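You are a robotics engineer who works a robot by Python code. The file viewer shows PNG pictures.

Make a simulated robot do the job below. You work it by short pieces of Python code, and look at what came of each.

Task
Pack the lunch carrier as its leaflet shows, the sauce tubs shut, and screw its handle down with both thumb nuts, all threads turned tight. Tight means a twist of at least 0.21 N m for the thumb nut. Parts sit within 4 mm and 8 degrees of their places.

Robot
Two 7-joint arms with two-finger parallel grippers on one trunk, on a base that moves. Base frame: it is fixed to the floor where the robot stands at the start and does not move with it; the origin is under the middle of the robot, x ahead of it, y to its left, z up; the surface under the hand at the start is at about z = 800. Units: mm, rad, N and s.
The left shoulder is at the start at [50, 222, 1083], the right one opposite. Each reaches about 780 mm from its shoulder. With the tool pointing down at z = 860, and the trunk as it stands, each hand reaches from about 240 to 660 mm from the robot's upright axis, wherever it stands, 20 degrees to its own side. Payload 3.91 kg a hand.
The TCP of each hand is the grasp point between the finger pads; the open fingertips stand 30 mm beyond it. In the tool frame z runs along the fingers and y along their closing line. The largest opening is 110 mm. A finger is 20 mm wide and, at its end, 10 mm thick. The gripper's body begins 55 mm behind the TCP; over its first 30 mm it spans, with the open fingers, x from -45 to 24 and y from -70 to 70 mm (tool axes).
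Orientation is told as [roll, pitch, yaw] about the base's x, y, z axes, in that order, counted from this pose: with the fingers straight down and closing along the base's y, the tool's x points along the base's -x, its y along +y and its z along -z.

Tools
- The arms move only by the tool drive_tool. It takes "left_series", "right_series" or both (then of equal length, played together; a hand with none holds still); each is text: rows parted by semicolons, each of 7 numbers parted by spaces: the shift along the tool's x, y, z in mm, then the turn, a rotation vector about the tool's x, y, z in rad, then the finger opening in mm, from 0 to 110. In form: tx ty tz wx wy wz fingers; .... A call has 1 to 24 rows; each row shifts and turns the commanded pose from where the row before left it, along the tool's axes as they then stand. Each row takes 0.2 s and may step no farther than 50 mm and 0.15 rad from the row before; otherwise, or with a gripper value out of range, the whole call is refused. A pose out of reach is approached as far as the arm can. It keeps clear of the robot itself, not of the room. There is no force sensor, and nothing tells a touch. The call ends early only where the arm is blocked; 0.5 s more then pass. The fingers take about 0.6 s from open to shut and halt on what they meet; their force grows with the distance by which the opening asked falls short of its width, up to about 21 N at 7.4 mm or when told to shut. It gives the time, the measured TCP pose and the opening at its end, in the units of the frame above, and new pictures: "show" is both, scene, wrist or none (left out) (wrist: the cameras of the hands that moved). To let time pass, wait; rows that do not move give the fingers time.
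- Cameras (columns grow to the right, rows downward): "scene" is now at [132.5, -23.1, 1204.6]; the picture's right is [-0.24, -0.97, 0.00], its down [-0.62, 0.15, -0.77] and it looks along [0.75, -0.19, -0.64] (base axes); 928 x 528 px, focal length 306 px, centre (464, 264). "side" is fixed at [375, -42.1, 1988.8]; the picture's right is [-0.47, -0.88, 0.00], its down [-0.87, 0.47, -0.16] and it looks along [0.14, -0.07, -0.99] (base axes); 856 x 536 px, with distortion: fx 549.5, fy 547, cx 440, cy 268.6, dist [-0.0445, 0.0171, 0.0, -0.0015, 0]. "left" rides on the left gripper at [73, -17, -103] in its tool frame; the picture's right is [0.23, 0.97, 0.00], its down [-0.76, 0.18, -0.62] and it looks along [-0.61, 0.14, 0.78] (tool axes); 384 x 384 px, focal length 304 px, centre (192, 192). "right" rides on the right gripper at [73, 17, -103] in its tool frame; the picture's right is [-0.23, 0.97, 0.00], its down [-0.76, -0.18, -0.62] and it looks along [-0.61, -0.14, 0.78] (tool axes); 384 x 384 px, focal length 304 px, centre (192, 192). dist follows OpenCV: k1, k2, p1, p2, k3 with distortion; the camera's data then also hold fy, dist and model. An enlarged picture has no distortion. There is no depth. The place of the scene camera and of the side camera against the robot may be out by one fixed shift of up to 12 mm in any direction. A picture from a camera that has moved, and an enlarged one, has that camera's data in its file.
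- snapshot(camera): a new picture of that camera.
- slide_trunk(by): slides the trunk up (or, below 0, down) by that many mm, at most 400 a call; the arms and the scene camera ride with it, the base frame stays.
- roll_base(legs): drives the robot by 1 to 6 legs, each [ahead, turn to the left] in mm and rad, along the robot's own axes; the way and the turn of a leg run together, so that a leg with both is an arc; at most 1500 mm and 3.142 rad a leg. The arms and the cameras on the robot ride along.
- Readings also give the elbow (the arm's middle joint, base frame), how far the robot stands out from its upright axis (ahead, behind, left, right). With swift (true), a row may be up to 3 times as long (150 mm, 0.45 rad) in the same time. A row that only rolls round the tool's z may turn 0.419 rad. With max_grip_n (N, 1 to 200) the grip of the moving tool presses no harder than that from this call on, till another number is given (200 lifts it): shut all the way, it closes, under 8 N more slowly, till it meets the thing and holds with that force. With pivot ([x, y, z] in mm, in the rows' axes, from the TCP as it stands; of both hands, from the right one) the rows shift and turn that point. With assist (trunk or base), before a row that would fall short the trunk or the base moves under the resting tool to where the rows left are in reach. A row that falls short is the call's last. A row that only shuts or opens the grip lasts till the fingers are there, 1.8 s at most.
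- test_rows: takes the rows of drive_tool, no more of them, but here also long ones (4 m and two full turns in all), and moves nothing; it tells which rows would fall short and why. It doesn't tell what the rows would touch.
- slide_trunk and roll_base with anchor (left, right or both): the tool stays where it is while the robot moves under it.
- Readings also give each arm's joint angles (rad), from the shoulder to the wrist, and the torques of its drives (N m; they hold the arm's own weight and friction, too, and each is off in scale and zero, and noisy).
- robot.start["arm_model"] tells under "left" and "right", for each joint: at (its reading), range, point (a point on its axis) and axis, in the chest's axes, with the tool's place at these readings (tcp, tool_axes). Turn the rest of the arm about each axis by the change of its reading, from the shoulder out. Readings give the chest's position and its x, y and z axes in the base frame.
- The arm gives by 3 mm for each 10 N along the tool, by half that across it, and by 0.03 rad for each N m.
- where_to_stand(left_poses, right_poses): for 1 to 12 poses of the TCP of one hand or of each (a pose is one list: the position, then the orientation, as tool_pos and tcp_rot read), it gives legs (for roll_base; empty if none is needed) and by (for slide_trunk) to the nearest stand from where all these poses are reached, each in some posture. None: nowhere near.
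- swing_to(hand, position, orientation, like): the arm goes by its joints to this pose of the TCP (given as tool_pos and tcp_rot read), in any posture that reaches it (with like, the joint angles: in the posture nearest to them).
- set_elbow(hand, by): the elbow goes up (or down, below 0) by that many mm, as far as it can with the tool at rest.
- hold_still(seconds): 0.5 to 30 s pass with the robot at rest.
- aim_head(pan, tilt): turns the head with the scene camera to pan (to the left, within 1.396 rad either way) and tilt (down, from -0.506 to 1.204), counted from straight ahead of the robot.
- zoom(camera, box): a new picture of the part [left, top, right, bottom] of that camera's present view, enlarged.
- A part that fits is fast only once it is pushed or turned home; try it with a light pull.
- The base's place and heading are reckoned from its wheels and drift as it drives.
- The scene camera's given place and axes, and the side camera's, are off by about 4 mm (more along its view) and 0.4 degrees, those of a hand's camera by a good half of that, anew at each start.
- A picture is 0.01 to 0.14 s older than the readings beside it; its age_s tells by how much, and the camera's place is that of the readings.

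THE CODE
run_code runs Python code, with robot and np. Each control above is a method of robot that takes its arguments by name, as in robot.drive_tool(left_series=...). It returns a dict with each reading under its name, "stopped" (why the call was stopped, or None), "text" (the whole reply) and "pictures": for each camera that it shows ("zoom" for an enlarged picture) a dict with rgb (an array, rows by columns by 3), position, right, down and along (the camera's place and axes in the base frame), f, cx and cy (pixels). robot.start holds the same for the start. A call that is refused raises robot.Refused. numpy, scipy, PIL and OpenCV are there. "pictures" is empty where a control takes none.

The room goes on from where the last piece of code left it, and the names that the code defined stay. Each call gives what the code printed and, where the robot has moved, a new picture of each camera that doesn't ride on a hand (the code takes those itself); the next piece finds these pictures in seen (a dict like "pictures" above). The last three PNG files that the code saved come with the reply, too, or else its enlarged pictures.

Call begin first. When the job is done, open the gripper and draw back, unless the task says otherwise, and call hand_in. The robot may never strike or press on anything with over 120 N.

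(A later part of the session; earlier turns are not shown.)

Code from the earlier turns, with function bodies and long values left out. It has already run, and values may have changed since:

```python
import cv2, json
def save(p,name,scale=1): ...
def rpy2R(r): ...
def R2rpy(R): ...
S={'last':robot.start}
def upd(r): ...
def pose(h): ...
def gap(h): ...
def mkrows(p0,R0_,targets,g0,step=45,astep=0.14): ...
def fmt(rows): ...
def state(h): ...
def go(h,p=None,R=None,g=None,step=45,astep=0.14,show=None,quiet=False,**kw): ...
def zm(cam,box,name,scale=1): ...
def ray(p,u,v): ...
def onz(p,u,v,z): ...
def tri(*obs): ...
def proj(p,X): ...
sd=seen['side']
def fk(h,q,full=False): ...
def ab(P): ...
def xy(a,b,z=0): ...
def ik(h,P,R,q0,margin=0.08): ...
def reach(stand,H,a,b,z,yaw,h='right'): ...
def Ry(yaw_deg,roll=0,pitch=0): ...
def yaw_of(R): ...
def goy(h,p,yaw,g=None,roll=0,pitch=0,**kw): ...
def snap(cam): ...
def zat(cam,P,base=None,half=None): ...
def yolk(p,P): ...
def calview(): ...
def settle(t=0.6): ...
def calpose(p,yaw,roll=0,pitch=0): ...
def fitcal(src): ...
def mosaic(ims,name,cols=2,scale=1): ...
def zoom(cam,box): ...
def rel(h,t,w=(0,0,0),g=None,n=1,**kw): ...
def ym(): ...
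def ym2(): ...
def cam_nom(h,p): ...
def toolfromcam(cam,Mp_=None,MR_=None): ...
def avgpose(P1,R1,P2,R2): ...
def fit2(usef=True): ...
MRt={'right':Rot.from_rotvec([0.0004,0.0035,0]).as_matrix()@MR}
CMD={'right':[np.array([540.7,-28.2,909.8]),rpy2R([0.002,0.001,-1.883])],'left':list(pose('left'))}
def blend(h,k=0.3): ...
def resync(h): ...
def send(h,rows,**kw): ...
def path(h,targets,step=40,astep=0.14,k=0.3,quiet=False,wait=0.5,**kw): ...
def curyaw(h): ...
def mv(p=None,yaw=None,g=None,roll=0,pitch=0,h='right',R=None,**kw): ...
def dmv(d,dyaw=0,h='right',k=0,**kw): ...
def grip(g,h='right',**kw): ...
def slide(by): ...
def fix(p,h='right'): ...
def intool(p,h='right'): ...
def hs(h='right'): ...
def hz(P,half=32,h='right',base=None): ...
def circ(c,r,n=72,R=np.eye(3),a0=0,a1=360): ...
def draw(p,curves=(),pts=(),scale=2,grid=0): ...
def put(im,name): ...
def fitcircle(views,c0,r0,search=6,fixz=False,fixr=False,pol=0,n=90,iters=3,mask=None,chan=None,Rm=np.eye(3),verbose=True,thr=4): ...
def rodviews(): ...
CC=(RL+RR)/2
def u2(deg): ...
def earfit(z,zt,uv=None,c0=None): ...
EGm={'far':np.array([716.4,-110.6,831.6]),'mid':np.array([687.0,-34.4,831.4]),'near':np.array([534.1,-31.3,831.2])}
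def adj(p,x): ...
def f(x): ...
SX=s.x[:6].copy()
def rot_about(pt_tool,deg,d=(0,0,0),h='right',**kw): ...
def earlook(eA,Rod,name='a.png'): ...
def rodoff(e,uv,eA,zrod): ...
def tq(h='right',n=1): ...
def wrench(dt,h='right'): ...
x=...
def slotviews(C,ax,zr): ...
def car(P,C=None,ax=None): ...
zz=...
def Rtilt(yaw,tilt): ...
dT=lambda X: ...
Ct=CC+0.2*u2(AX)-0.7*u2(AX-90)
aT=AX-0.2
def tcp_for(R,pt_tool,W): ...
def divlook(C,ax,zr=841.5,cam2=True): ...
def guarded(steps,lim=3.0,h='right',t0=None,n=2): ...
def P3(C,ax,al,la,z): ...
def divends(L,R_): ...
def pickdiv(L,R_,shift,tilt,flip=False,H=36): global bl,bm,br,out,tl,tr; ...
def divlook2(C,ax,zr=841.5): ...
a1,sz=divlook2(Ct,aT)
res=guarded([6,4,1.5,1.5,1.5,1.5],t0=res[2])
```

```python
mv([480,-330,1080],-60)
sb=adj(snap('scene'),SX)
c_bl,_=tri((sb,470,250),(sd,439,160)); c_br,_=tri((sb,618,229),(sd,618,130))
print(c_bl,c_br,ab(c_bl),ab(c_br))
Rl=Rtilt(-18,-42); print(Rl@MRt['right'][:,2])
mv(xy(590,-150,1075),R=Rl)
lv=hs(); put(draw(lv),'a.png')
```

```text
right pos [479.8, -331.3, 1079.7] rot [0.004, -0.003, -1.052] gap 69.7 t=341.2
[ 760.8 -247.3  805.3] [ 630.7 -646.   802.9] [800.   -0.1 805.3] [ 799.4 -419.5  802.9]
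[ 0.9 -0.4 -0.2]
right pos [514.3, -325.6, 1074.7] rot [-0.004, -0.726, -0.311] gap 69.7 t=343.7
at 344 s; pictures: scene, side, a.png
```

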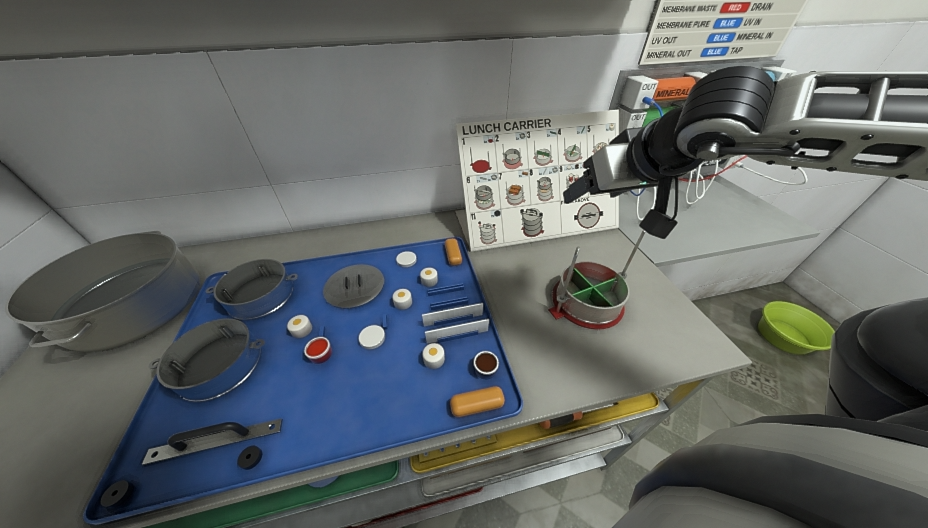

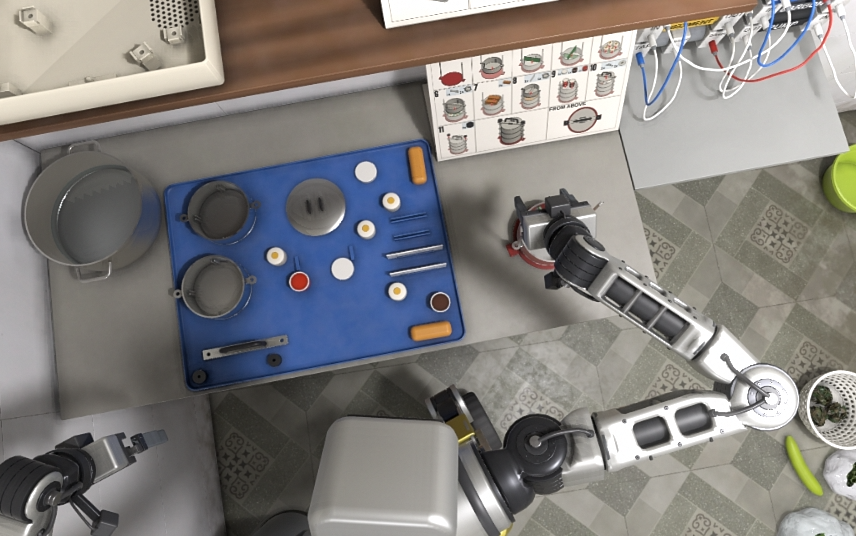

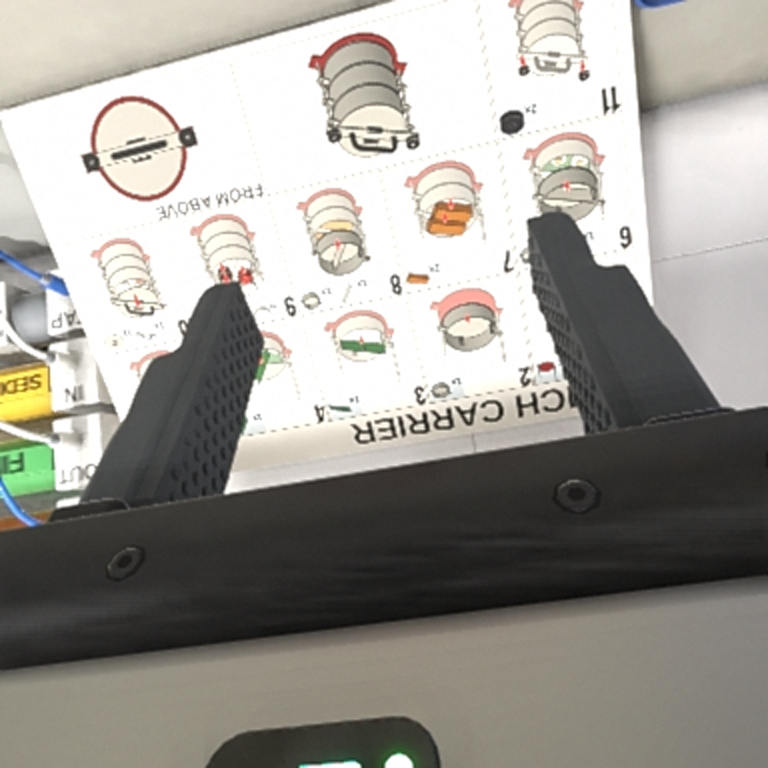

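```python
c_tl,e=tri((adj(seen['scene'],SX),457,124),(lv,654/2,402/2)); print(ab(c_tl),e)
mv(xy(620,-250,1130),R=Rtilt(-18,-50),g=110)
lv2=hs()
sb=adj(snap('scene'),SX)
def leaf(s,t,lean=15.): # s to the right from the left edge, t up the sheet
    return xy(800+t*np.sin(np.radians(lean)),-s,803+t*np.cos(np.radians(lean)))
def rect(p,s0,s1,t0,t1,k=9,lean=15.):
    ss=np.arange(s0,s1,1/k); tt=np.arange(t1,t0,-1/k); Sg,Tg=np.meshgrid(ss,tt)
    P=leaf(0,0,lean)[None,None]+Sg[...,None]*(leaf(1,0,lean)-leaf(0,0,lean))+Tg[...,None]*(leaf(0,1,lean)-leaf(0,0,lean))
    uv=proj(p,P.reshape(-1,3)).reshape(Sg.shape+(2,)).astype(np.float32)-0.5
    return cv2.remap(p['rgb'].astype(np.uint8),uv[...,0],uv[...,1],cv2.INTER_CUBIC)
put(rect(lv2,-20,440,-20,340,k=2),'a.png'); put(rect(lv,-20,440,-20,340,k=2),'b.png')
```

```text
[ 950.    -3.1 1062.8] [1.0, 1.0]
right pos [513.5, -430.7, 1128.2] rot [-0.002, -0.865, -0.308] gap 109.9 t=345.3
at 345 s; pictures: scene, side, a.png, b.png
```

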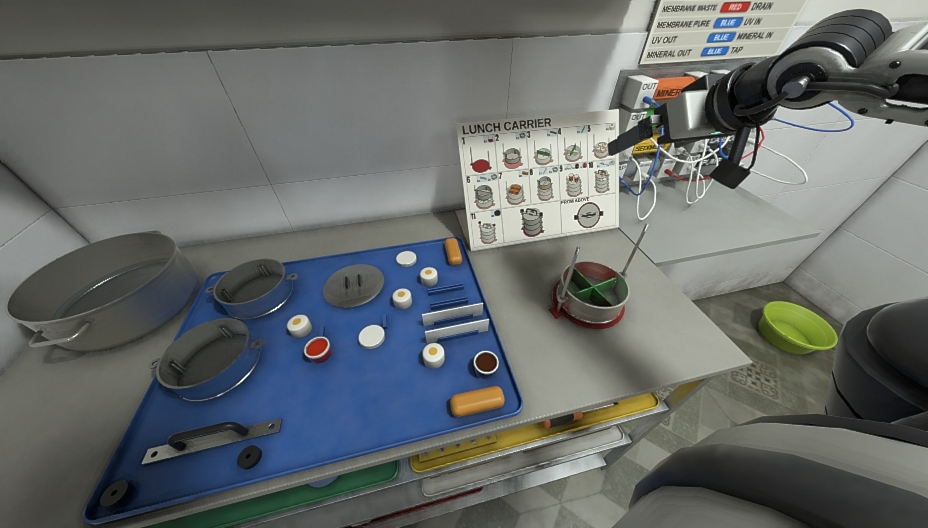

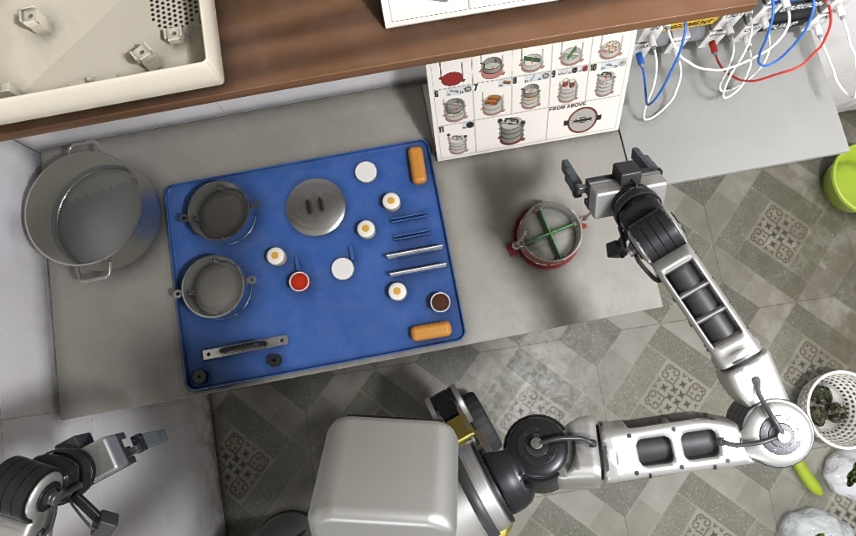

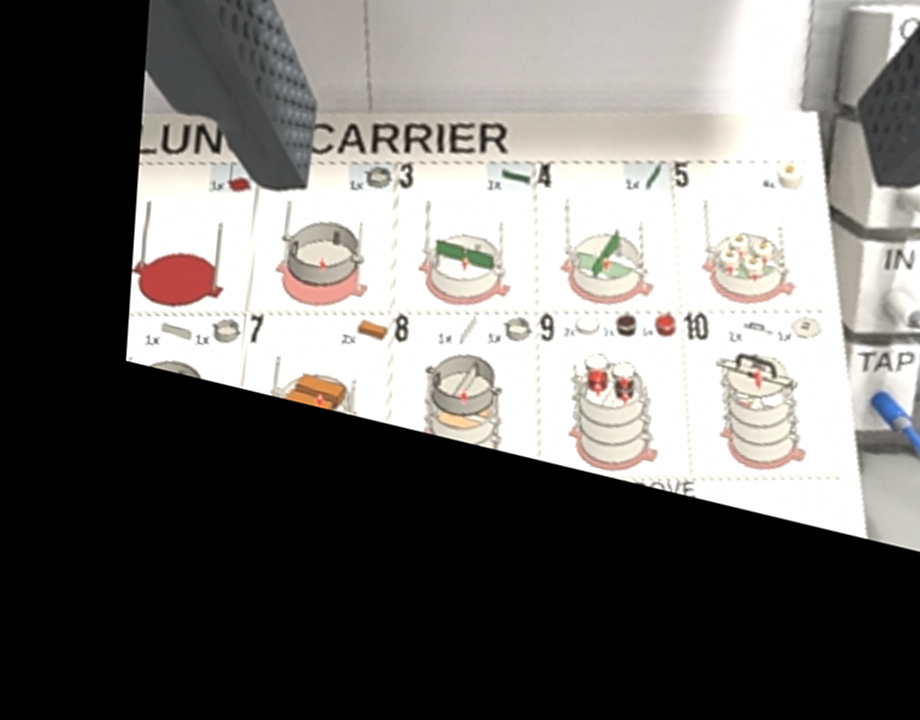

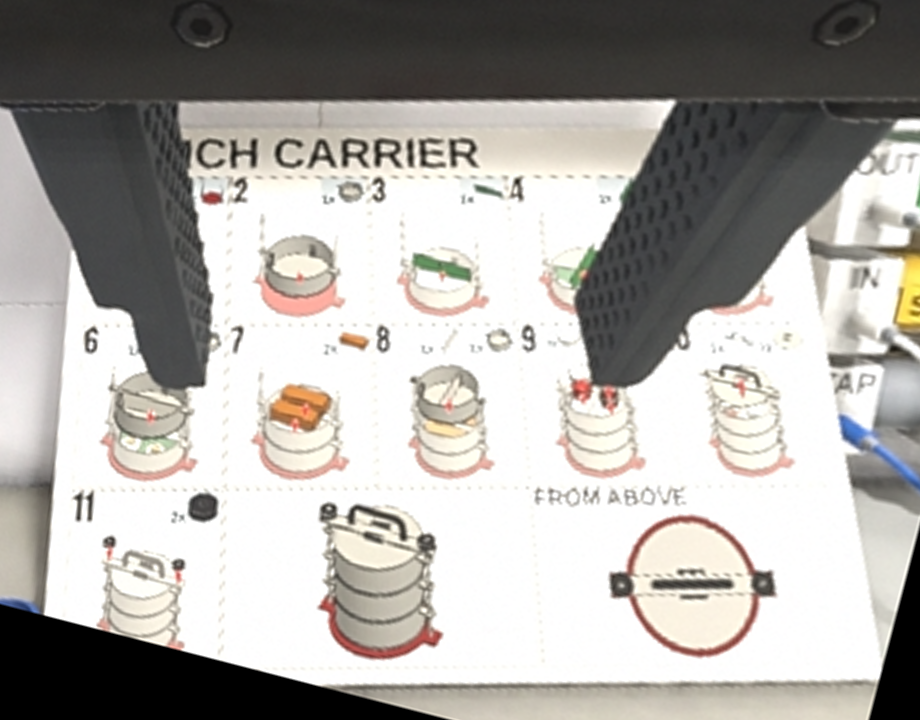

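```python
def panel(s0,t0,name,w=84,hh=90):
    b=hs(); z=hz(leaf(s0+w/2,t0+hh/2-6,30),36,base=b); im=rect(z,s0,s0+w,t0,t0+hh,k=10,lean=30); put(im,name); return im
L5=panel(328,184,'a.png'); L9=panel(248,96,'b.png')
mv(xy(620,-150,1110),R=Rtilt(-18,-46))
L7=panel(88,96,'c.png')
```

```text
right pos [543.2, -335.7, 1111.5] rot [0.003, -0.805, -0.314] gap 109.9 t=346.8
at 347 s; pictures: scene, side, a.png, b.png, c.png
```

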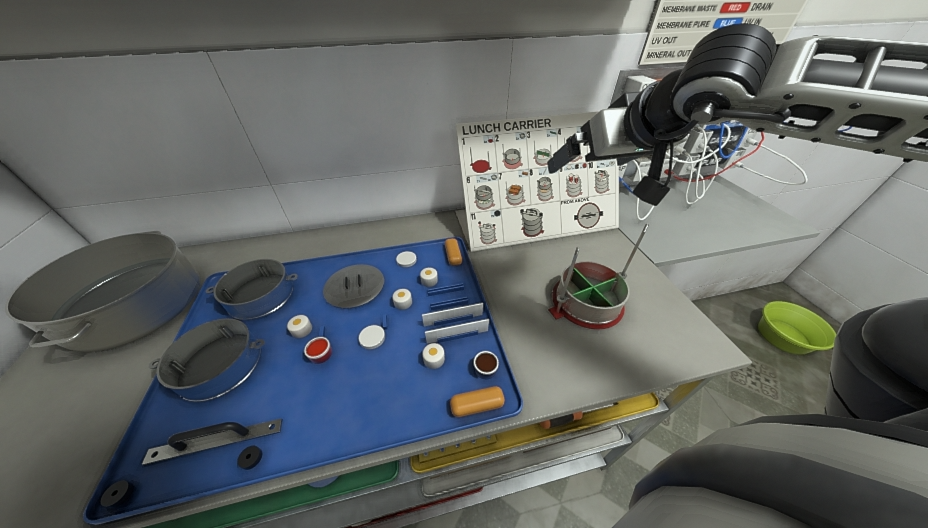

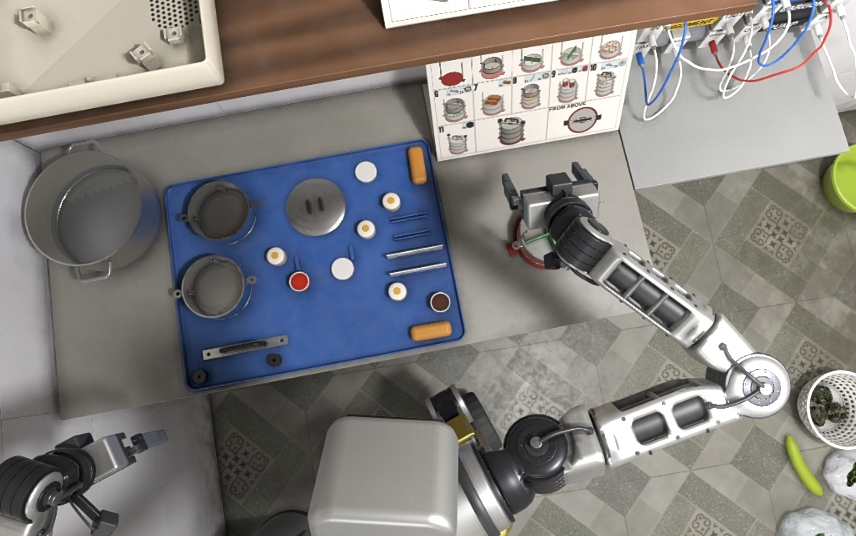

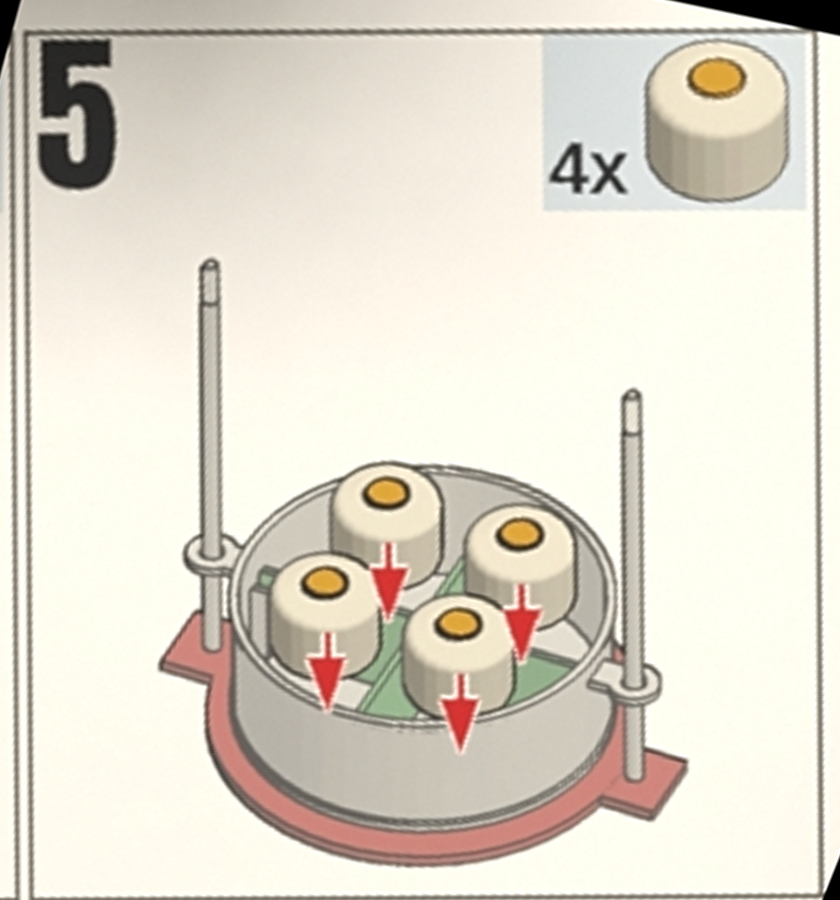

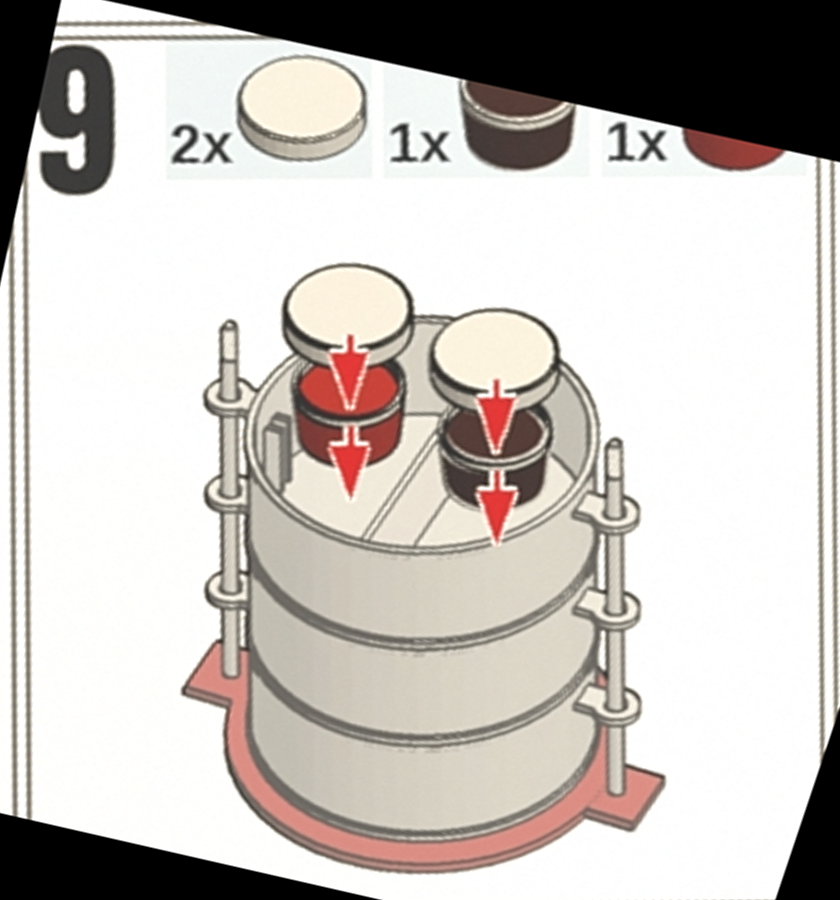

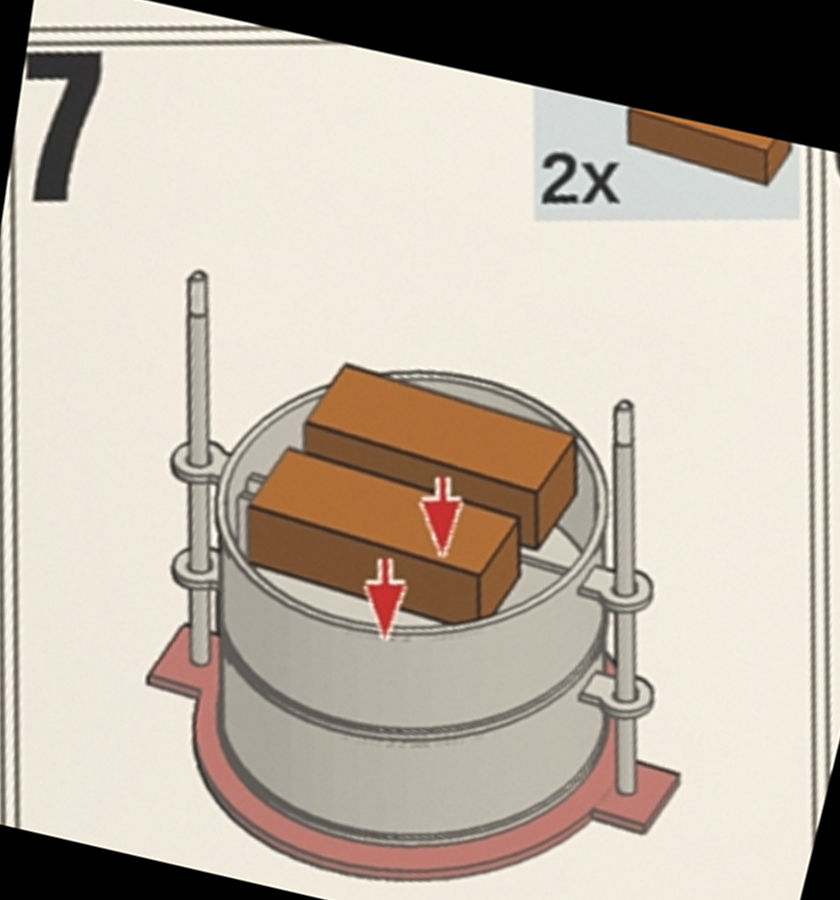

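```python
mv([520,-250,1090],-60)
mv([540,-60,1000],-198,g=52)
P=EGm['near']; g=P-3*u2(-18)
mv([g[0],g[1],885],-198)
def yolkpos(P,zy=831.3,half=40):
    z=hz(P,half); c=yolk(z,P); return onz(z,c[0],c[1],zy),z
Y,z=yolkpos(P); print(Y,P,z['P'])
zz=hz(P-[0,0,10],70)
x=fitcircle([zz],Y-[0,0,1],19,search=6,fixz=True,mask=lambda vi,t,uv:(uv[:,1]>proj(zz,Y)[0,1]+10))
sz=adj(zat('scene',P),SX)
mosaic([draw(zz,[circ(x[:3],x[3]),circ([x[0],x[1],802],x[3])],scale=1.375),draw(sz,[circ(x[:3],x[3]),circ([x[0],x[1],802],x[3])],scale=1)[:,200:728]],'a.png')
```

```text
right pos [520.3, -250.3, 1091.3] rot [-0.005, 0.0, -1.047] gap 109.9 t=349.3
right pos [540.2, -59.0, 1001.8] rot [-0.001, 0.001, 2.828] gap 51.9 t=354.3
right pos [533.1, -30.6, 884.2] rot [-0.001, 0.001, 2.828] gap 51.9 t=355.9
Traceback (most recent call last):
  File "code58", line 8, in <module>
    Y,z=yolkpos(P); print(Y,P,z['P'])
        ~~~~~~~^^^
  File "code58", line 7, in yolkpos
    z=hz(P,half); c=yolk(z,P); return onz(z,c[0],c[1],zy),z
                                            ~^^^
TypeError: 'NoneType' object is not subscriptable
at 356 s; pictures: scene, side, 776_zoom.png
```

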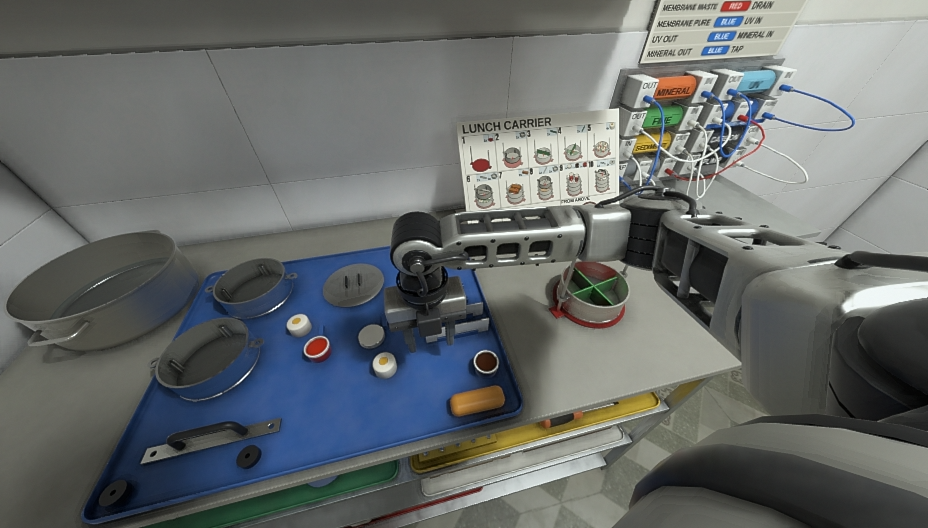

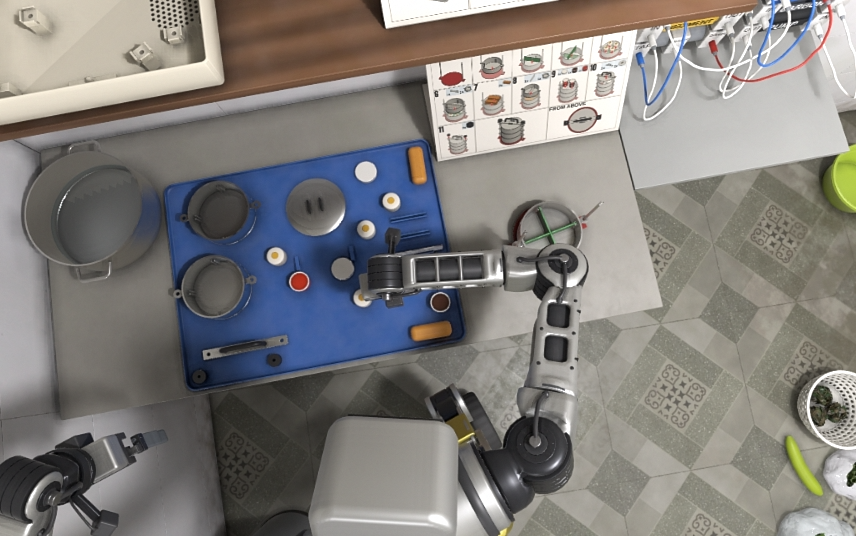

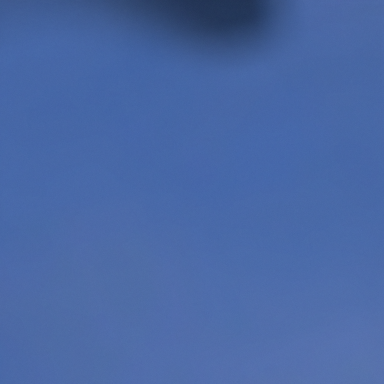

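```python
print(S['last']['text'])
sz=adj(zoom('scene',[350,290,505,420]),SX); put(draw(sz,scale=1),'a.png')
sd2=zoom('side',[330,240,470,340]); put(draw(sd2,scale=1),'b.png')
v=hs(); put(draw(v),'c.png')
```

```text
time_s: 355.9
left_tool_pos: [463.5, 453.6, 1133.8]
left_tcp_rot: [-0.001, 0.001, 0.005]
left_finger_gap: 109.9
left_joint angles: [1.911, 1.37, -1.471, 2.094, -1.283, 1.906, -2.363]
left_joint torques: [4.61, -2.33, 5.66, -1.92, 0.02, -0.03, -0.03]
left_elbow: [254.9, 630.2, 1224.0]
right_tool_pos: [533.1, -30.6, 884.2]
right_tcp_rot: [-0.001, 0.001, 2.828]
right_finger_gap: 51.9
right_joint angles: [1.054, 0.719, -1.349, 1.894, -1.976, 1.567, 1.452]
right_joint torques: [12.6, 2.2, 5.52, 1.52, 0.14, 0.04, -0.22]
right_elbow: [395.2, -281.3, 1081.7]
trunk travel left (down, up): [-440.0, 42.0]
robot x, y, heading: [134.3, 118.1, 0.007]
stands out: [488.0, 293.0, 573.0, 468.0]
chest position: [136.0, 118.3, 1194.7]
chest axes: [[1.0, 0.005, 0.0], [-0.005, 1.0, 0.0], [0.0, 0.0, 1.0]]
head pan, tilt: [-0.552, 0.75]
at 356 s; pictures: a.png, b.png, c.png
```

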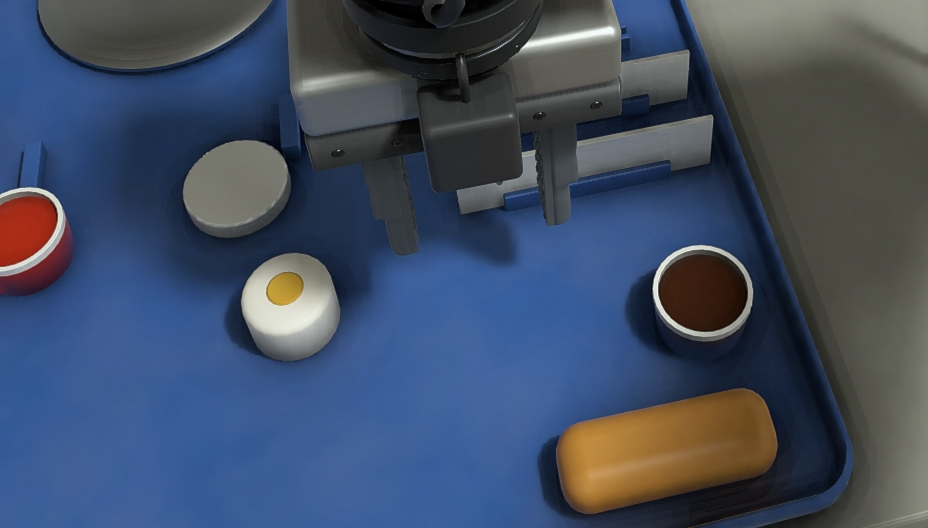

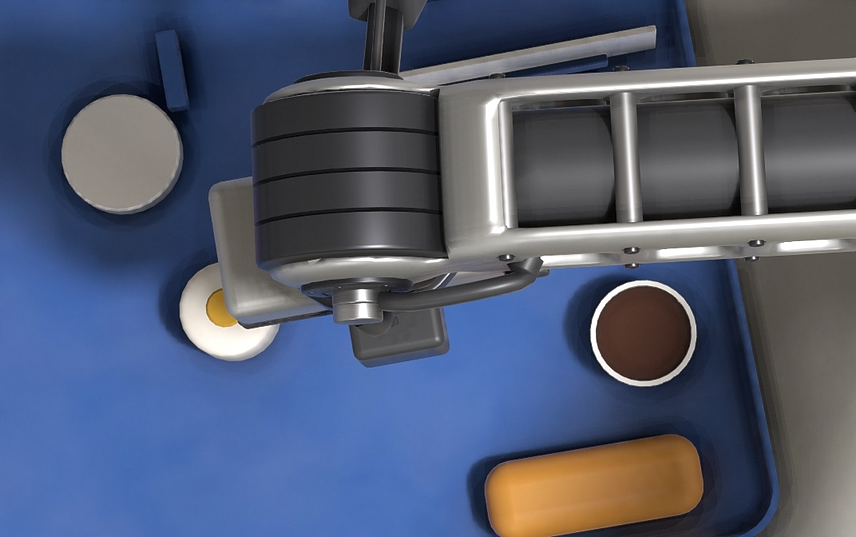

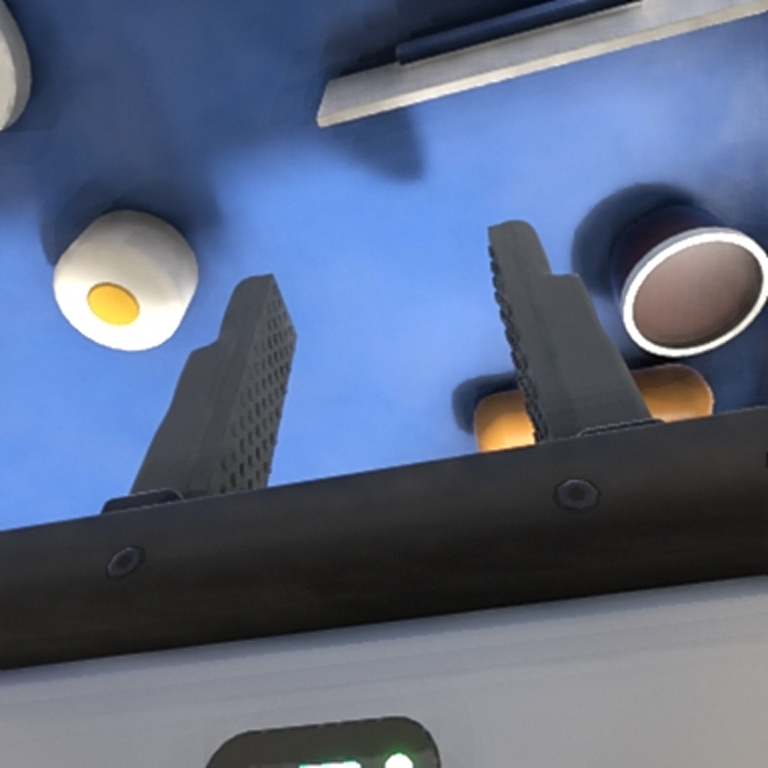

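```python
P=onz(v,113/2,303/2,831.3); print(P)
dmv([0,0,30])
r=upd(robot.set_elbow(hand='right',by=70)); print(r['right_elbow'],r['stopped'])
g=P-3*u2(-18)
mv([g[0],g[1],915],-198); mv([g[0],g[1],885],-198,step=20)
Y,z=yolkpos(P); print(Y,P,z['P'])
zz=hz(P-[0,0,10],70)
x=fitcircle([zz],Y-[0,0,1],19,search=6,fixz=True,mask=lambda vi,t,uv:(uv[:,1]>proj(zz,Y)[0,1]+10))
sz=adj(zat('scene',P),SX)
mosaic([draw(zz,[circ(x[:3],x[3]),circ([x[0],x[1],802],x[3])],scale=1.375),draw(sz,[circ(x[:3],x[3]),circ([x[0],x[1],802],x[3])],scale=1)[:,200:728]],'a.png')
```

```text
[560.4  49.9 831.3]
right pos [532.2, -31.1, 915.1] rot [-0.001, 0.001, 2.828] gap 51.9 t=357.4
[417.8, -289.3, 1167.2] None
right pos [556.2, 51.1, 917.6] rot [-0.001, 0.001, 2.828] gap 51.9 t=360.2
right pos [558.1, 51.0, 885.4] rot [-0.001, 0.001, 2.828] gap 51.9 t=361.5
[560.6  49.8 831.3] [560.4  49.9 831.3] [559.   50.5 885.8]
circle [561.36, 49.33, 830.3, 18.26] n [39] med res 0.19
at 362 s; pictures: scene, side, a.png
```

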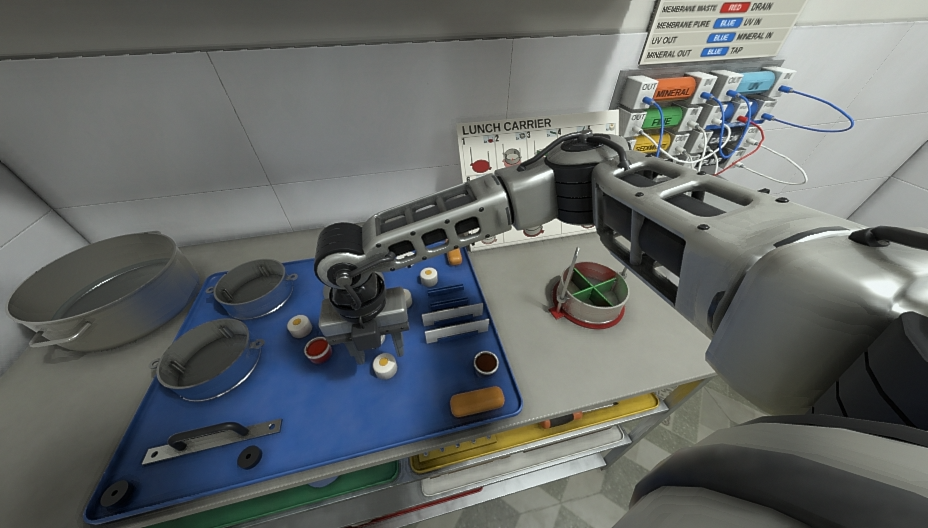

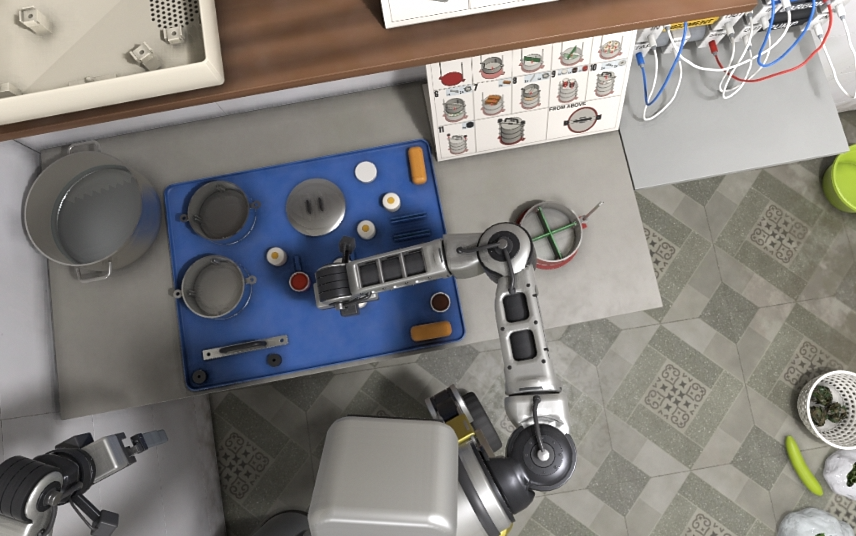

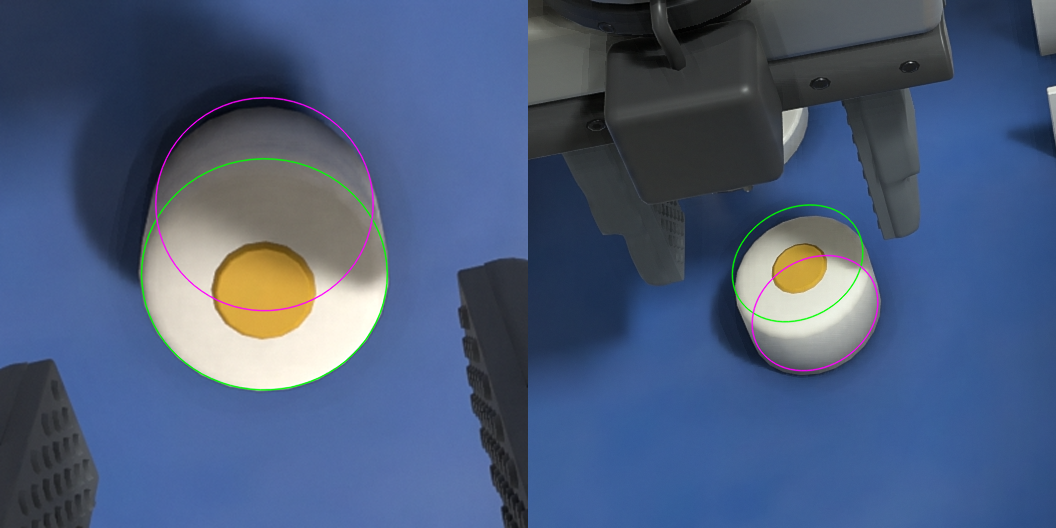

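```python
for zt in (830,829,828,827,826):
    x=fitcircle([zz],[Y[0],Y[1],zt],18.5,search=6,fixz=True,mask=lambda vi,t,uv:(uv[:,1]>proj(zz,Y)[0,1]+10))
def pickegg(Y,yaw,zg=852.3):
    v=hs(); want=Y-3*u2(yaw+180); d=want-v['P']; d[2]=0; print('corr',d)
    dmv(d*0.8+[0,0,zg-v['P'][2]],step=12)
    grip(44); g_=grip(0,max_grip_n=8)
    v=hs(); Y2,z=yolkpos(Y); yt=z['R'].T@(Y2-z['P']); print('yolk in tool',yt,'tcp',z['P'])
    dmv([0,0,40],step=12)
    z2=intool(hz(CMD['right'][0]+CMD['right'][1]@yt,40)); c=yolk(z2,yt); yt2=onz(z2,c[0],c[1],yt[2]); print('after lift',yt2,gap('right'))
    return yt2,z2
yt,z2=pickegg(Y,-198)
v=hs(); sz=adj(zat('scene',v['P']-[0,0,30]),SX)
mosaic([draw(v,scale=1.375),sz['rgb'][:,200:728]],'a.png')
```

```text
circle [561.27, 49.41, 830.0, 18.3] n [39] med res 0.23
circle [560.87, 49.64, 829.0, 18.41] n [39] med res 0.2
circle [560.48, 49.9, 828.0, 18.51] n [39] med res 0.22
circle [560.05, 50.14, 827.0, 18.6] n [39] med res 0.2
circle [559.68, 50.36, 826.0, 18.72] n [39] med res 0.21
corr [-1.2  0.3  0. ]
right pos [556.4, 50.7, 852.7] rot [-0.001, 0.001, 2.828] gap 51.9 t=363.1
gap 43.8
gap 36.2
yolk in tool [ 2.4 -0.2 22. ] tcp [556.9  51.3 853.3]
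right pos [557.2, 52.2, 892.5] rot [-0.001, 0.001, 2.828] gap 36.2 t=367.1
after lift [ 2.6 -0.1 22. ] 36.2
at 367 s; pictures: scene, side, a.png
```

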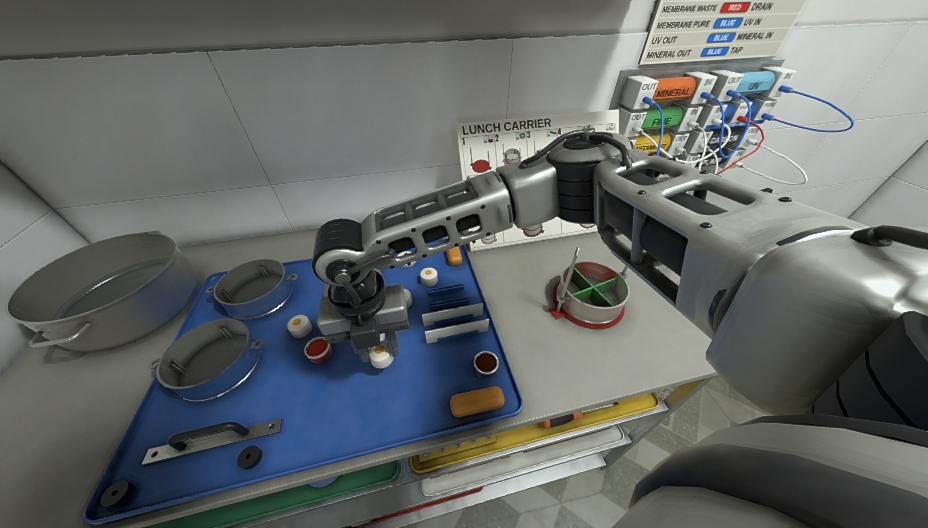

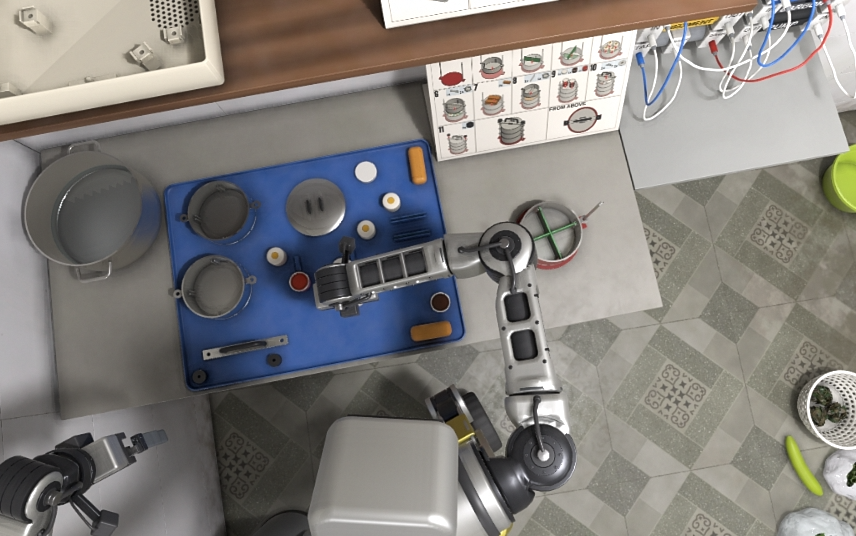

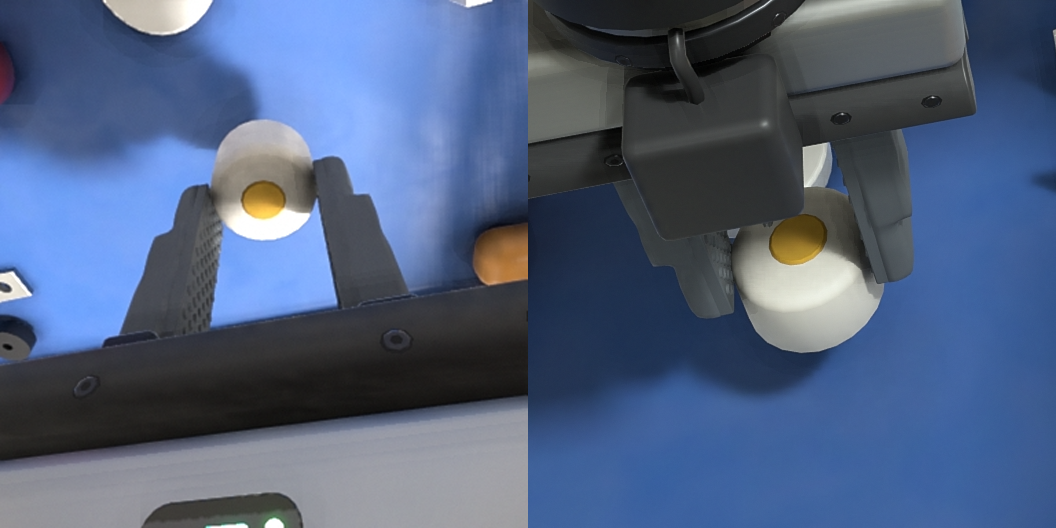

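```python
Ct=P3(Ct,aT,0.4,-0.5,0)
def eggpose(sa,sl,yt):
    ang={(1,1):aT-25,(1,-1):aT+25,(-1,1):aT-155,(-1,-1):aT-205}[(sa,sl)]; yaw=ang-180
    W=P3(Ct,aT,25*sa,25*sl,0); T=W-Ry(yaw)@(yt*[1,1,0]); return T,yaw,W
def crossdraw(C,ax,z=846):
    return [np.array([P3(C,ax,a,0,z) for a in (-60.5,60.5)]),np.array([P3(C,ax,0,a,z) for a in (-60.5,60.5)]),circ([C[0],C[1],856.5],63)]
def eggto(sa,sl,yt):
    T,yaw,W=eggpose(sa,sl,yt); p=CMD['right'][0]
    mv([p[0],p[1],1050],R=CMD['right'][1],step=30,quiet=True)
    mv([T[0],T[1],1050],yaw,step=30,astep=0.12,quiet=True)
    mv([T[0],T[1],960],yaw,step=20,quiet=True)
    mv([T[0],T[1],905],yaw,step=15)
    return T,yaw,W
def egglook(W):
    v=hs(); z=hz(W+[0,0,850],96,base=v); print('egg at',car(v['P']+v['R']@yt,Ct,aT).tolist())
    sz=adj(zat('scene',W+[0,0,890],half=100),SX)
    mosaic([draw(z,crossdraw(Ct,aT),scale=1.6),cv2.resize(sz['rgb'][:,200:728],(614,614))],'a.png')
T,yaw,W=eggto(-1,1,yt); egglook(W); put(draw(zat('side',CC),scale=1),'b.png')
```

```text
right pos [510.9, -400.8, 906.0] rot [0.0, 0.0, 1.89] gap 36.2 t=377.3
egg at [-23.68, 25.32, 884.13]
at 377 s; pictures: scene, side, a.png, b.png
```

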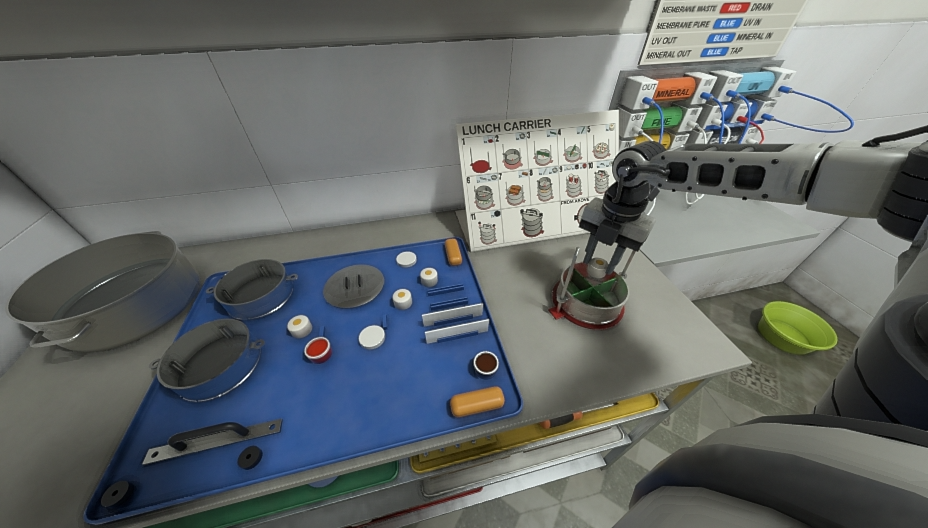

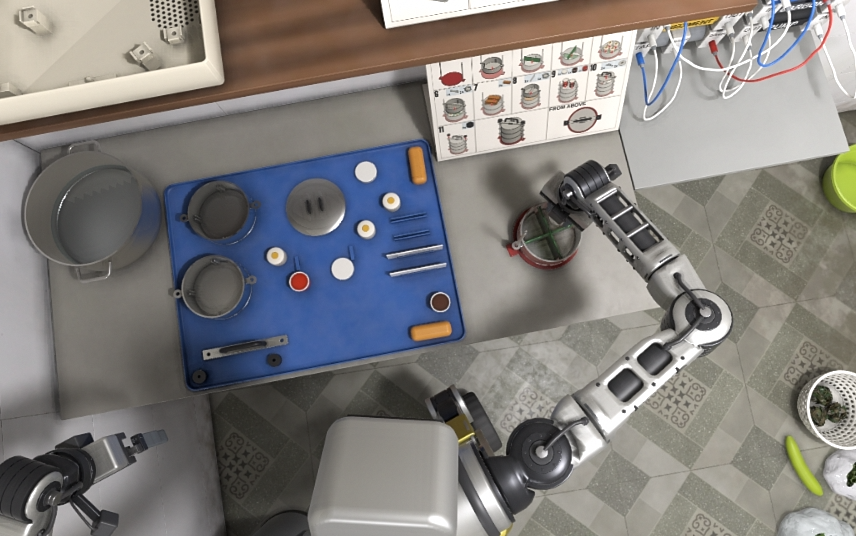

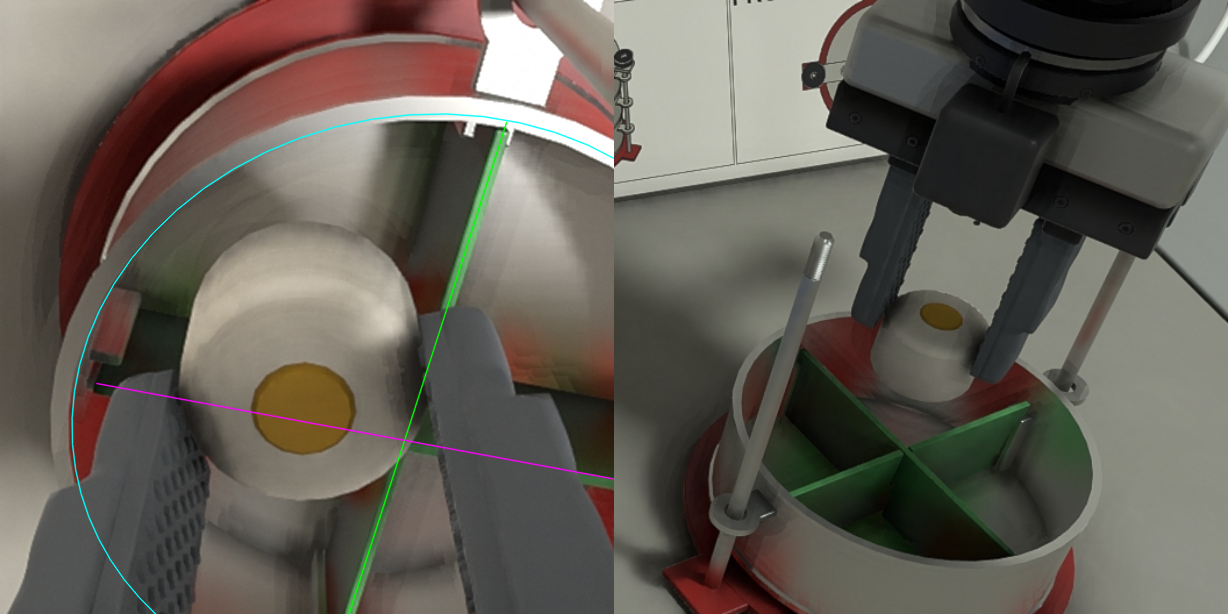

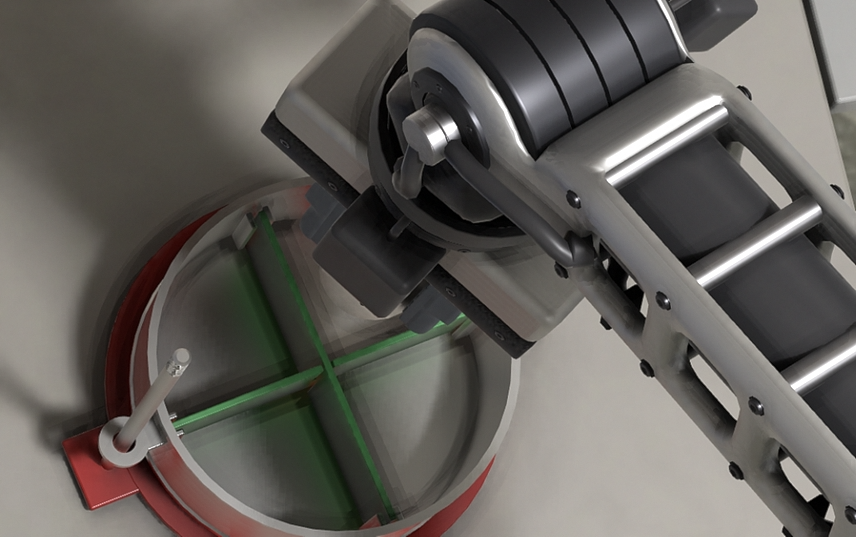

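```python
res=guarded([15,7,4,1.5,1.2,1.2,1.2],lim=1.8)
egglook(W)
```

```text
down 15.0 z 890.7 F [-0.1  0.1  0.4]
  down 22.0 z 883.6 F [-1.  -0.1  1.4]
  down 26.0 z 880.8 F [-1.1 -0.4  1.2]
  down 27.5 z 879.5 F [-0.4 -0.2  0.5]
  down 28.7 z 878.4 F [-1.1 -0.2  1.3]
  down 29.9 z 878.3 F [-0.5 -0.4  3.3]
egg at [-24.94, 24.05, 856.49]
at 389 s; pictures: scene, side, a.png
```

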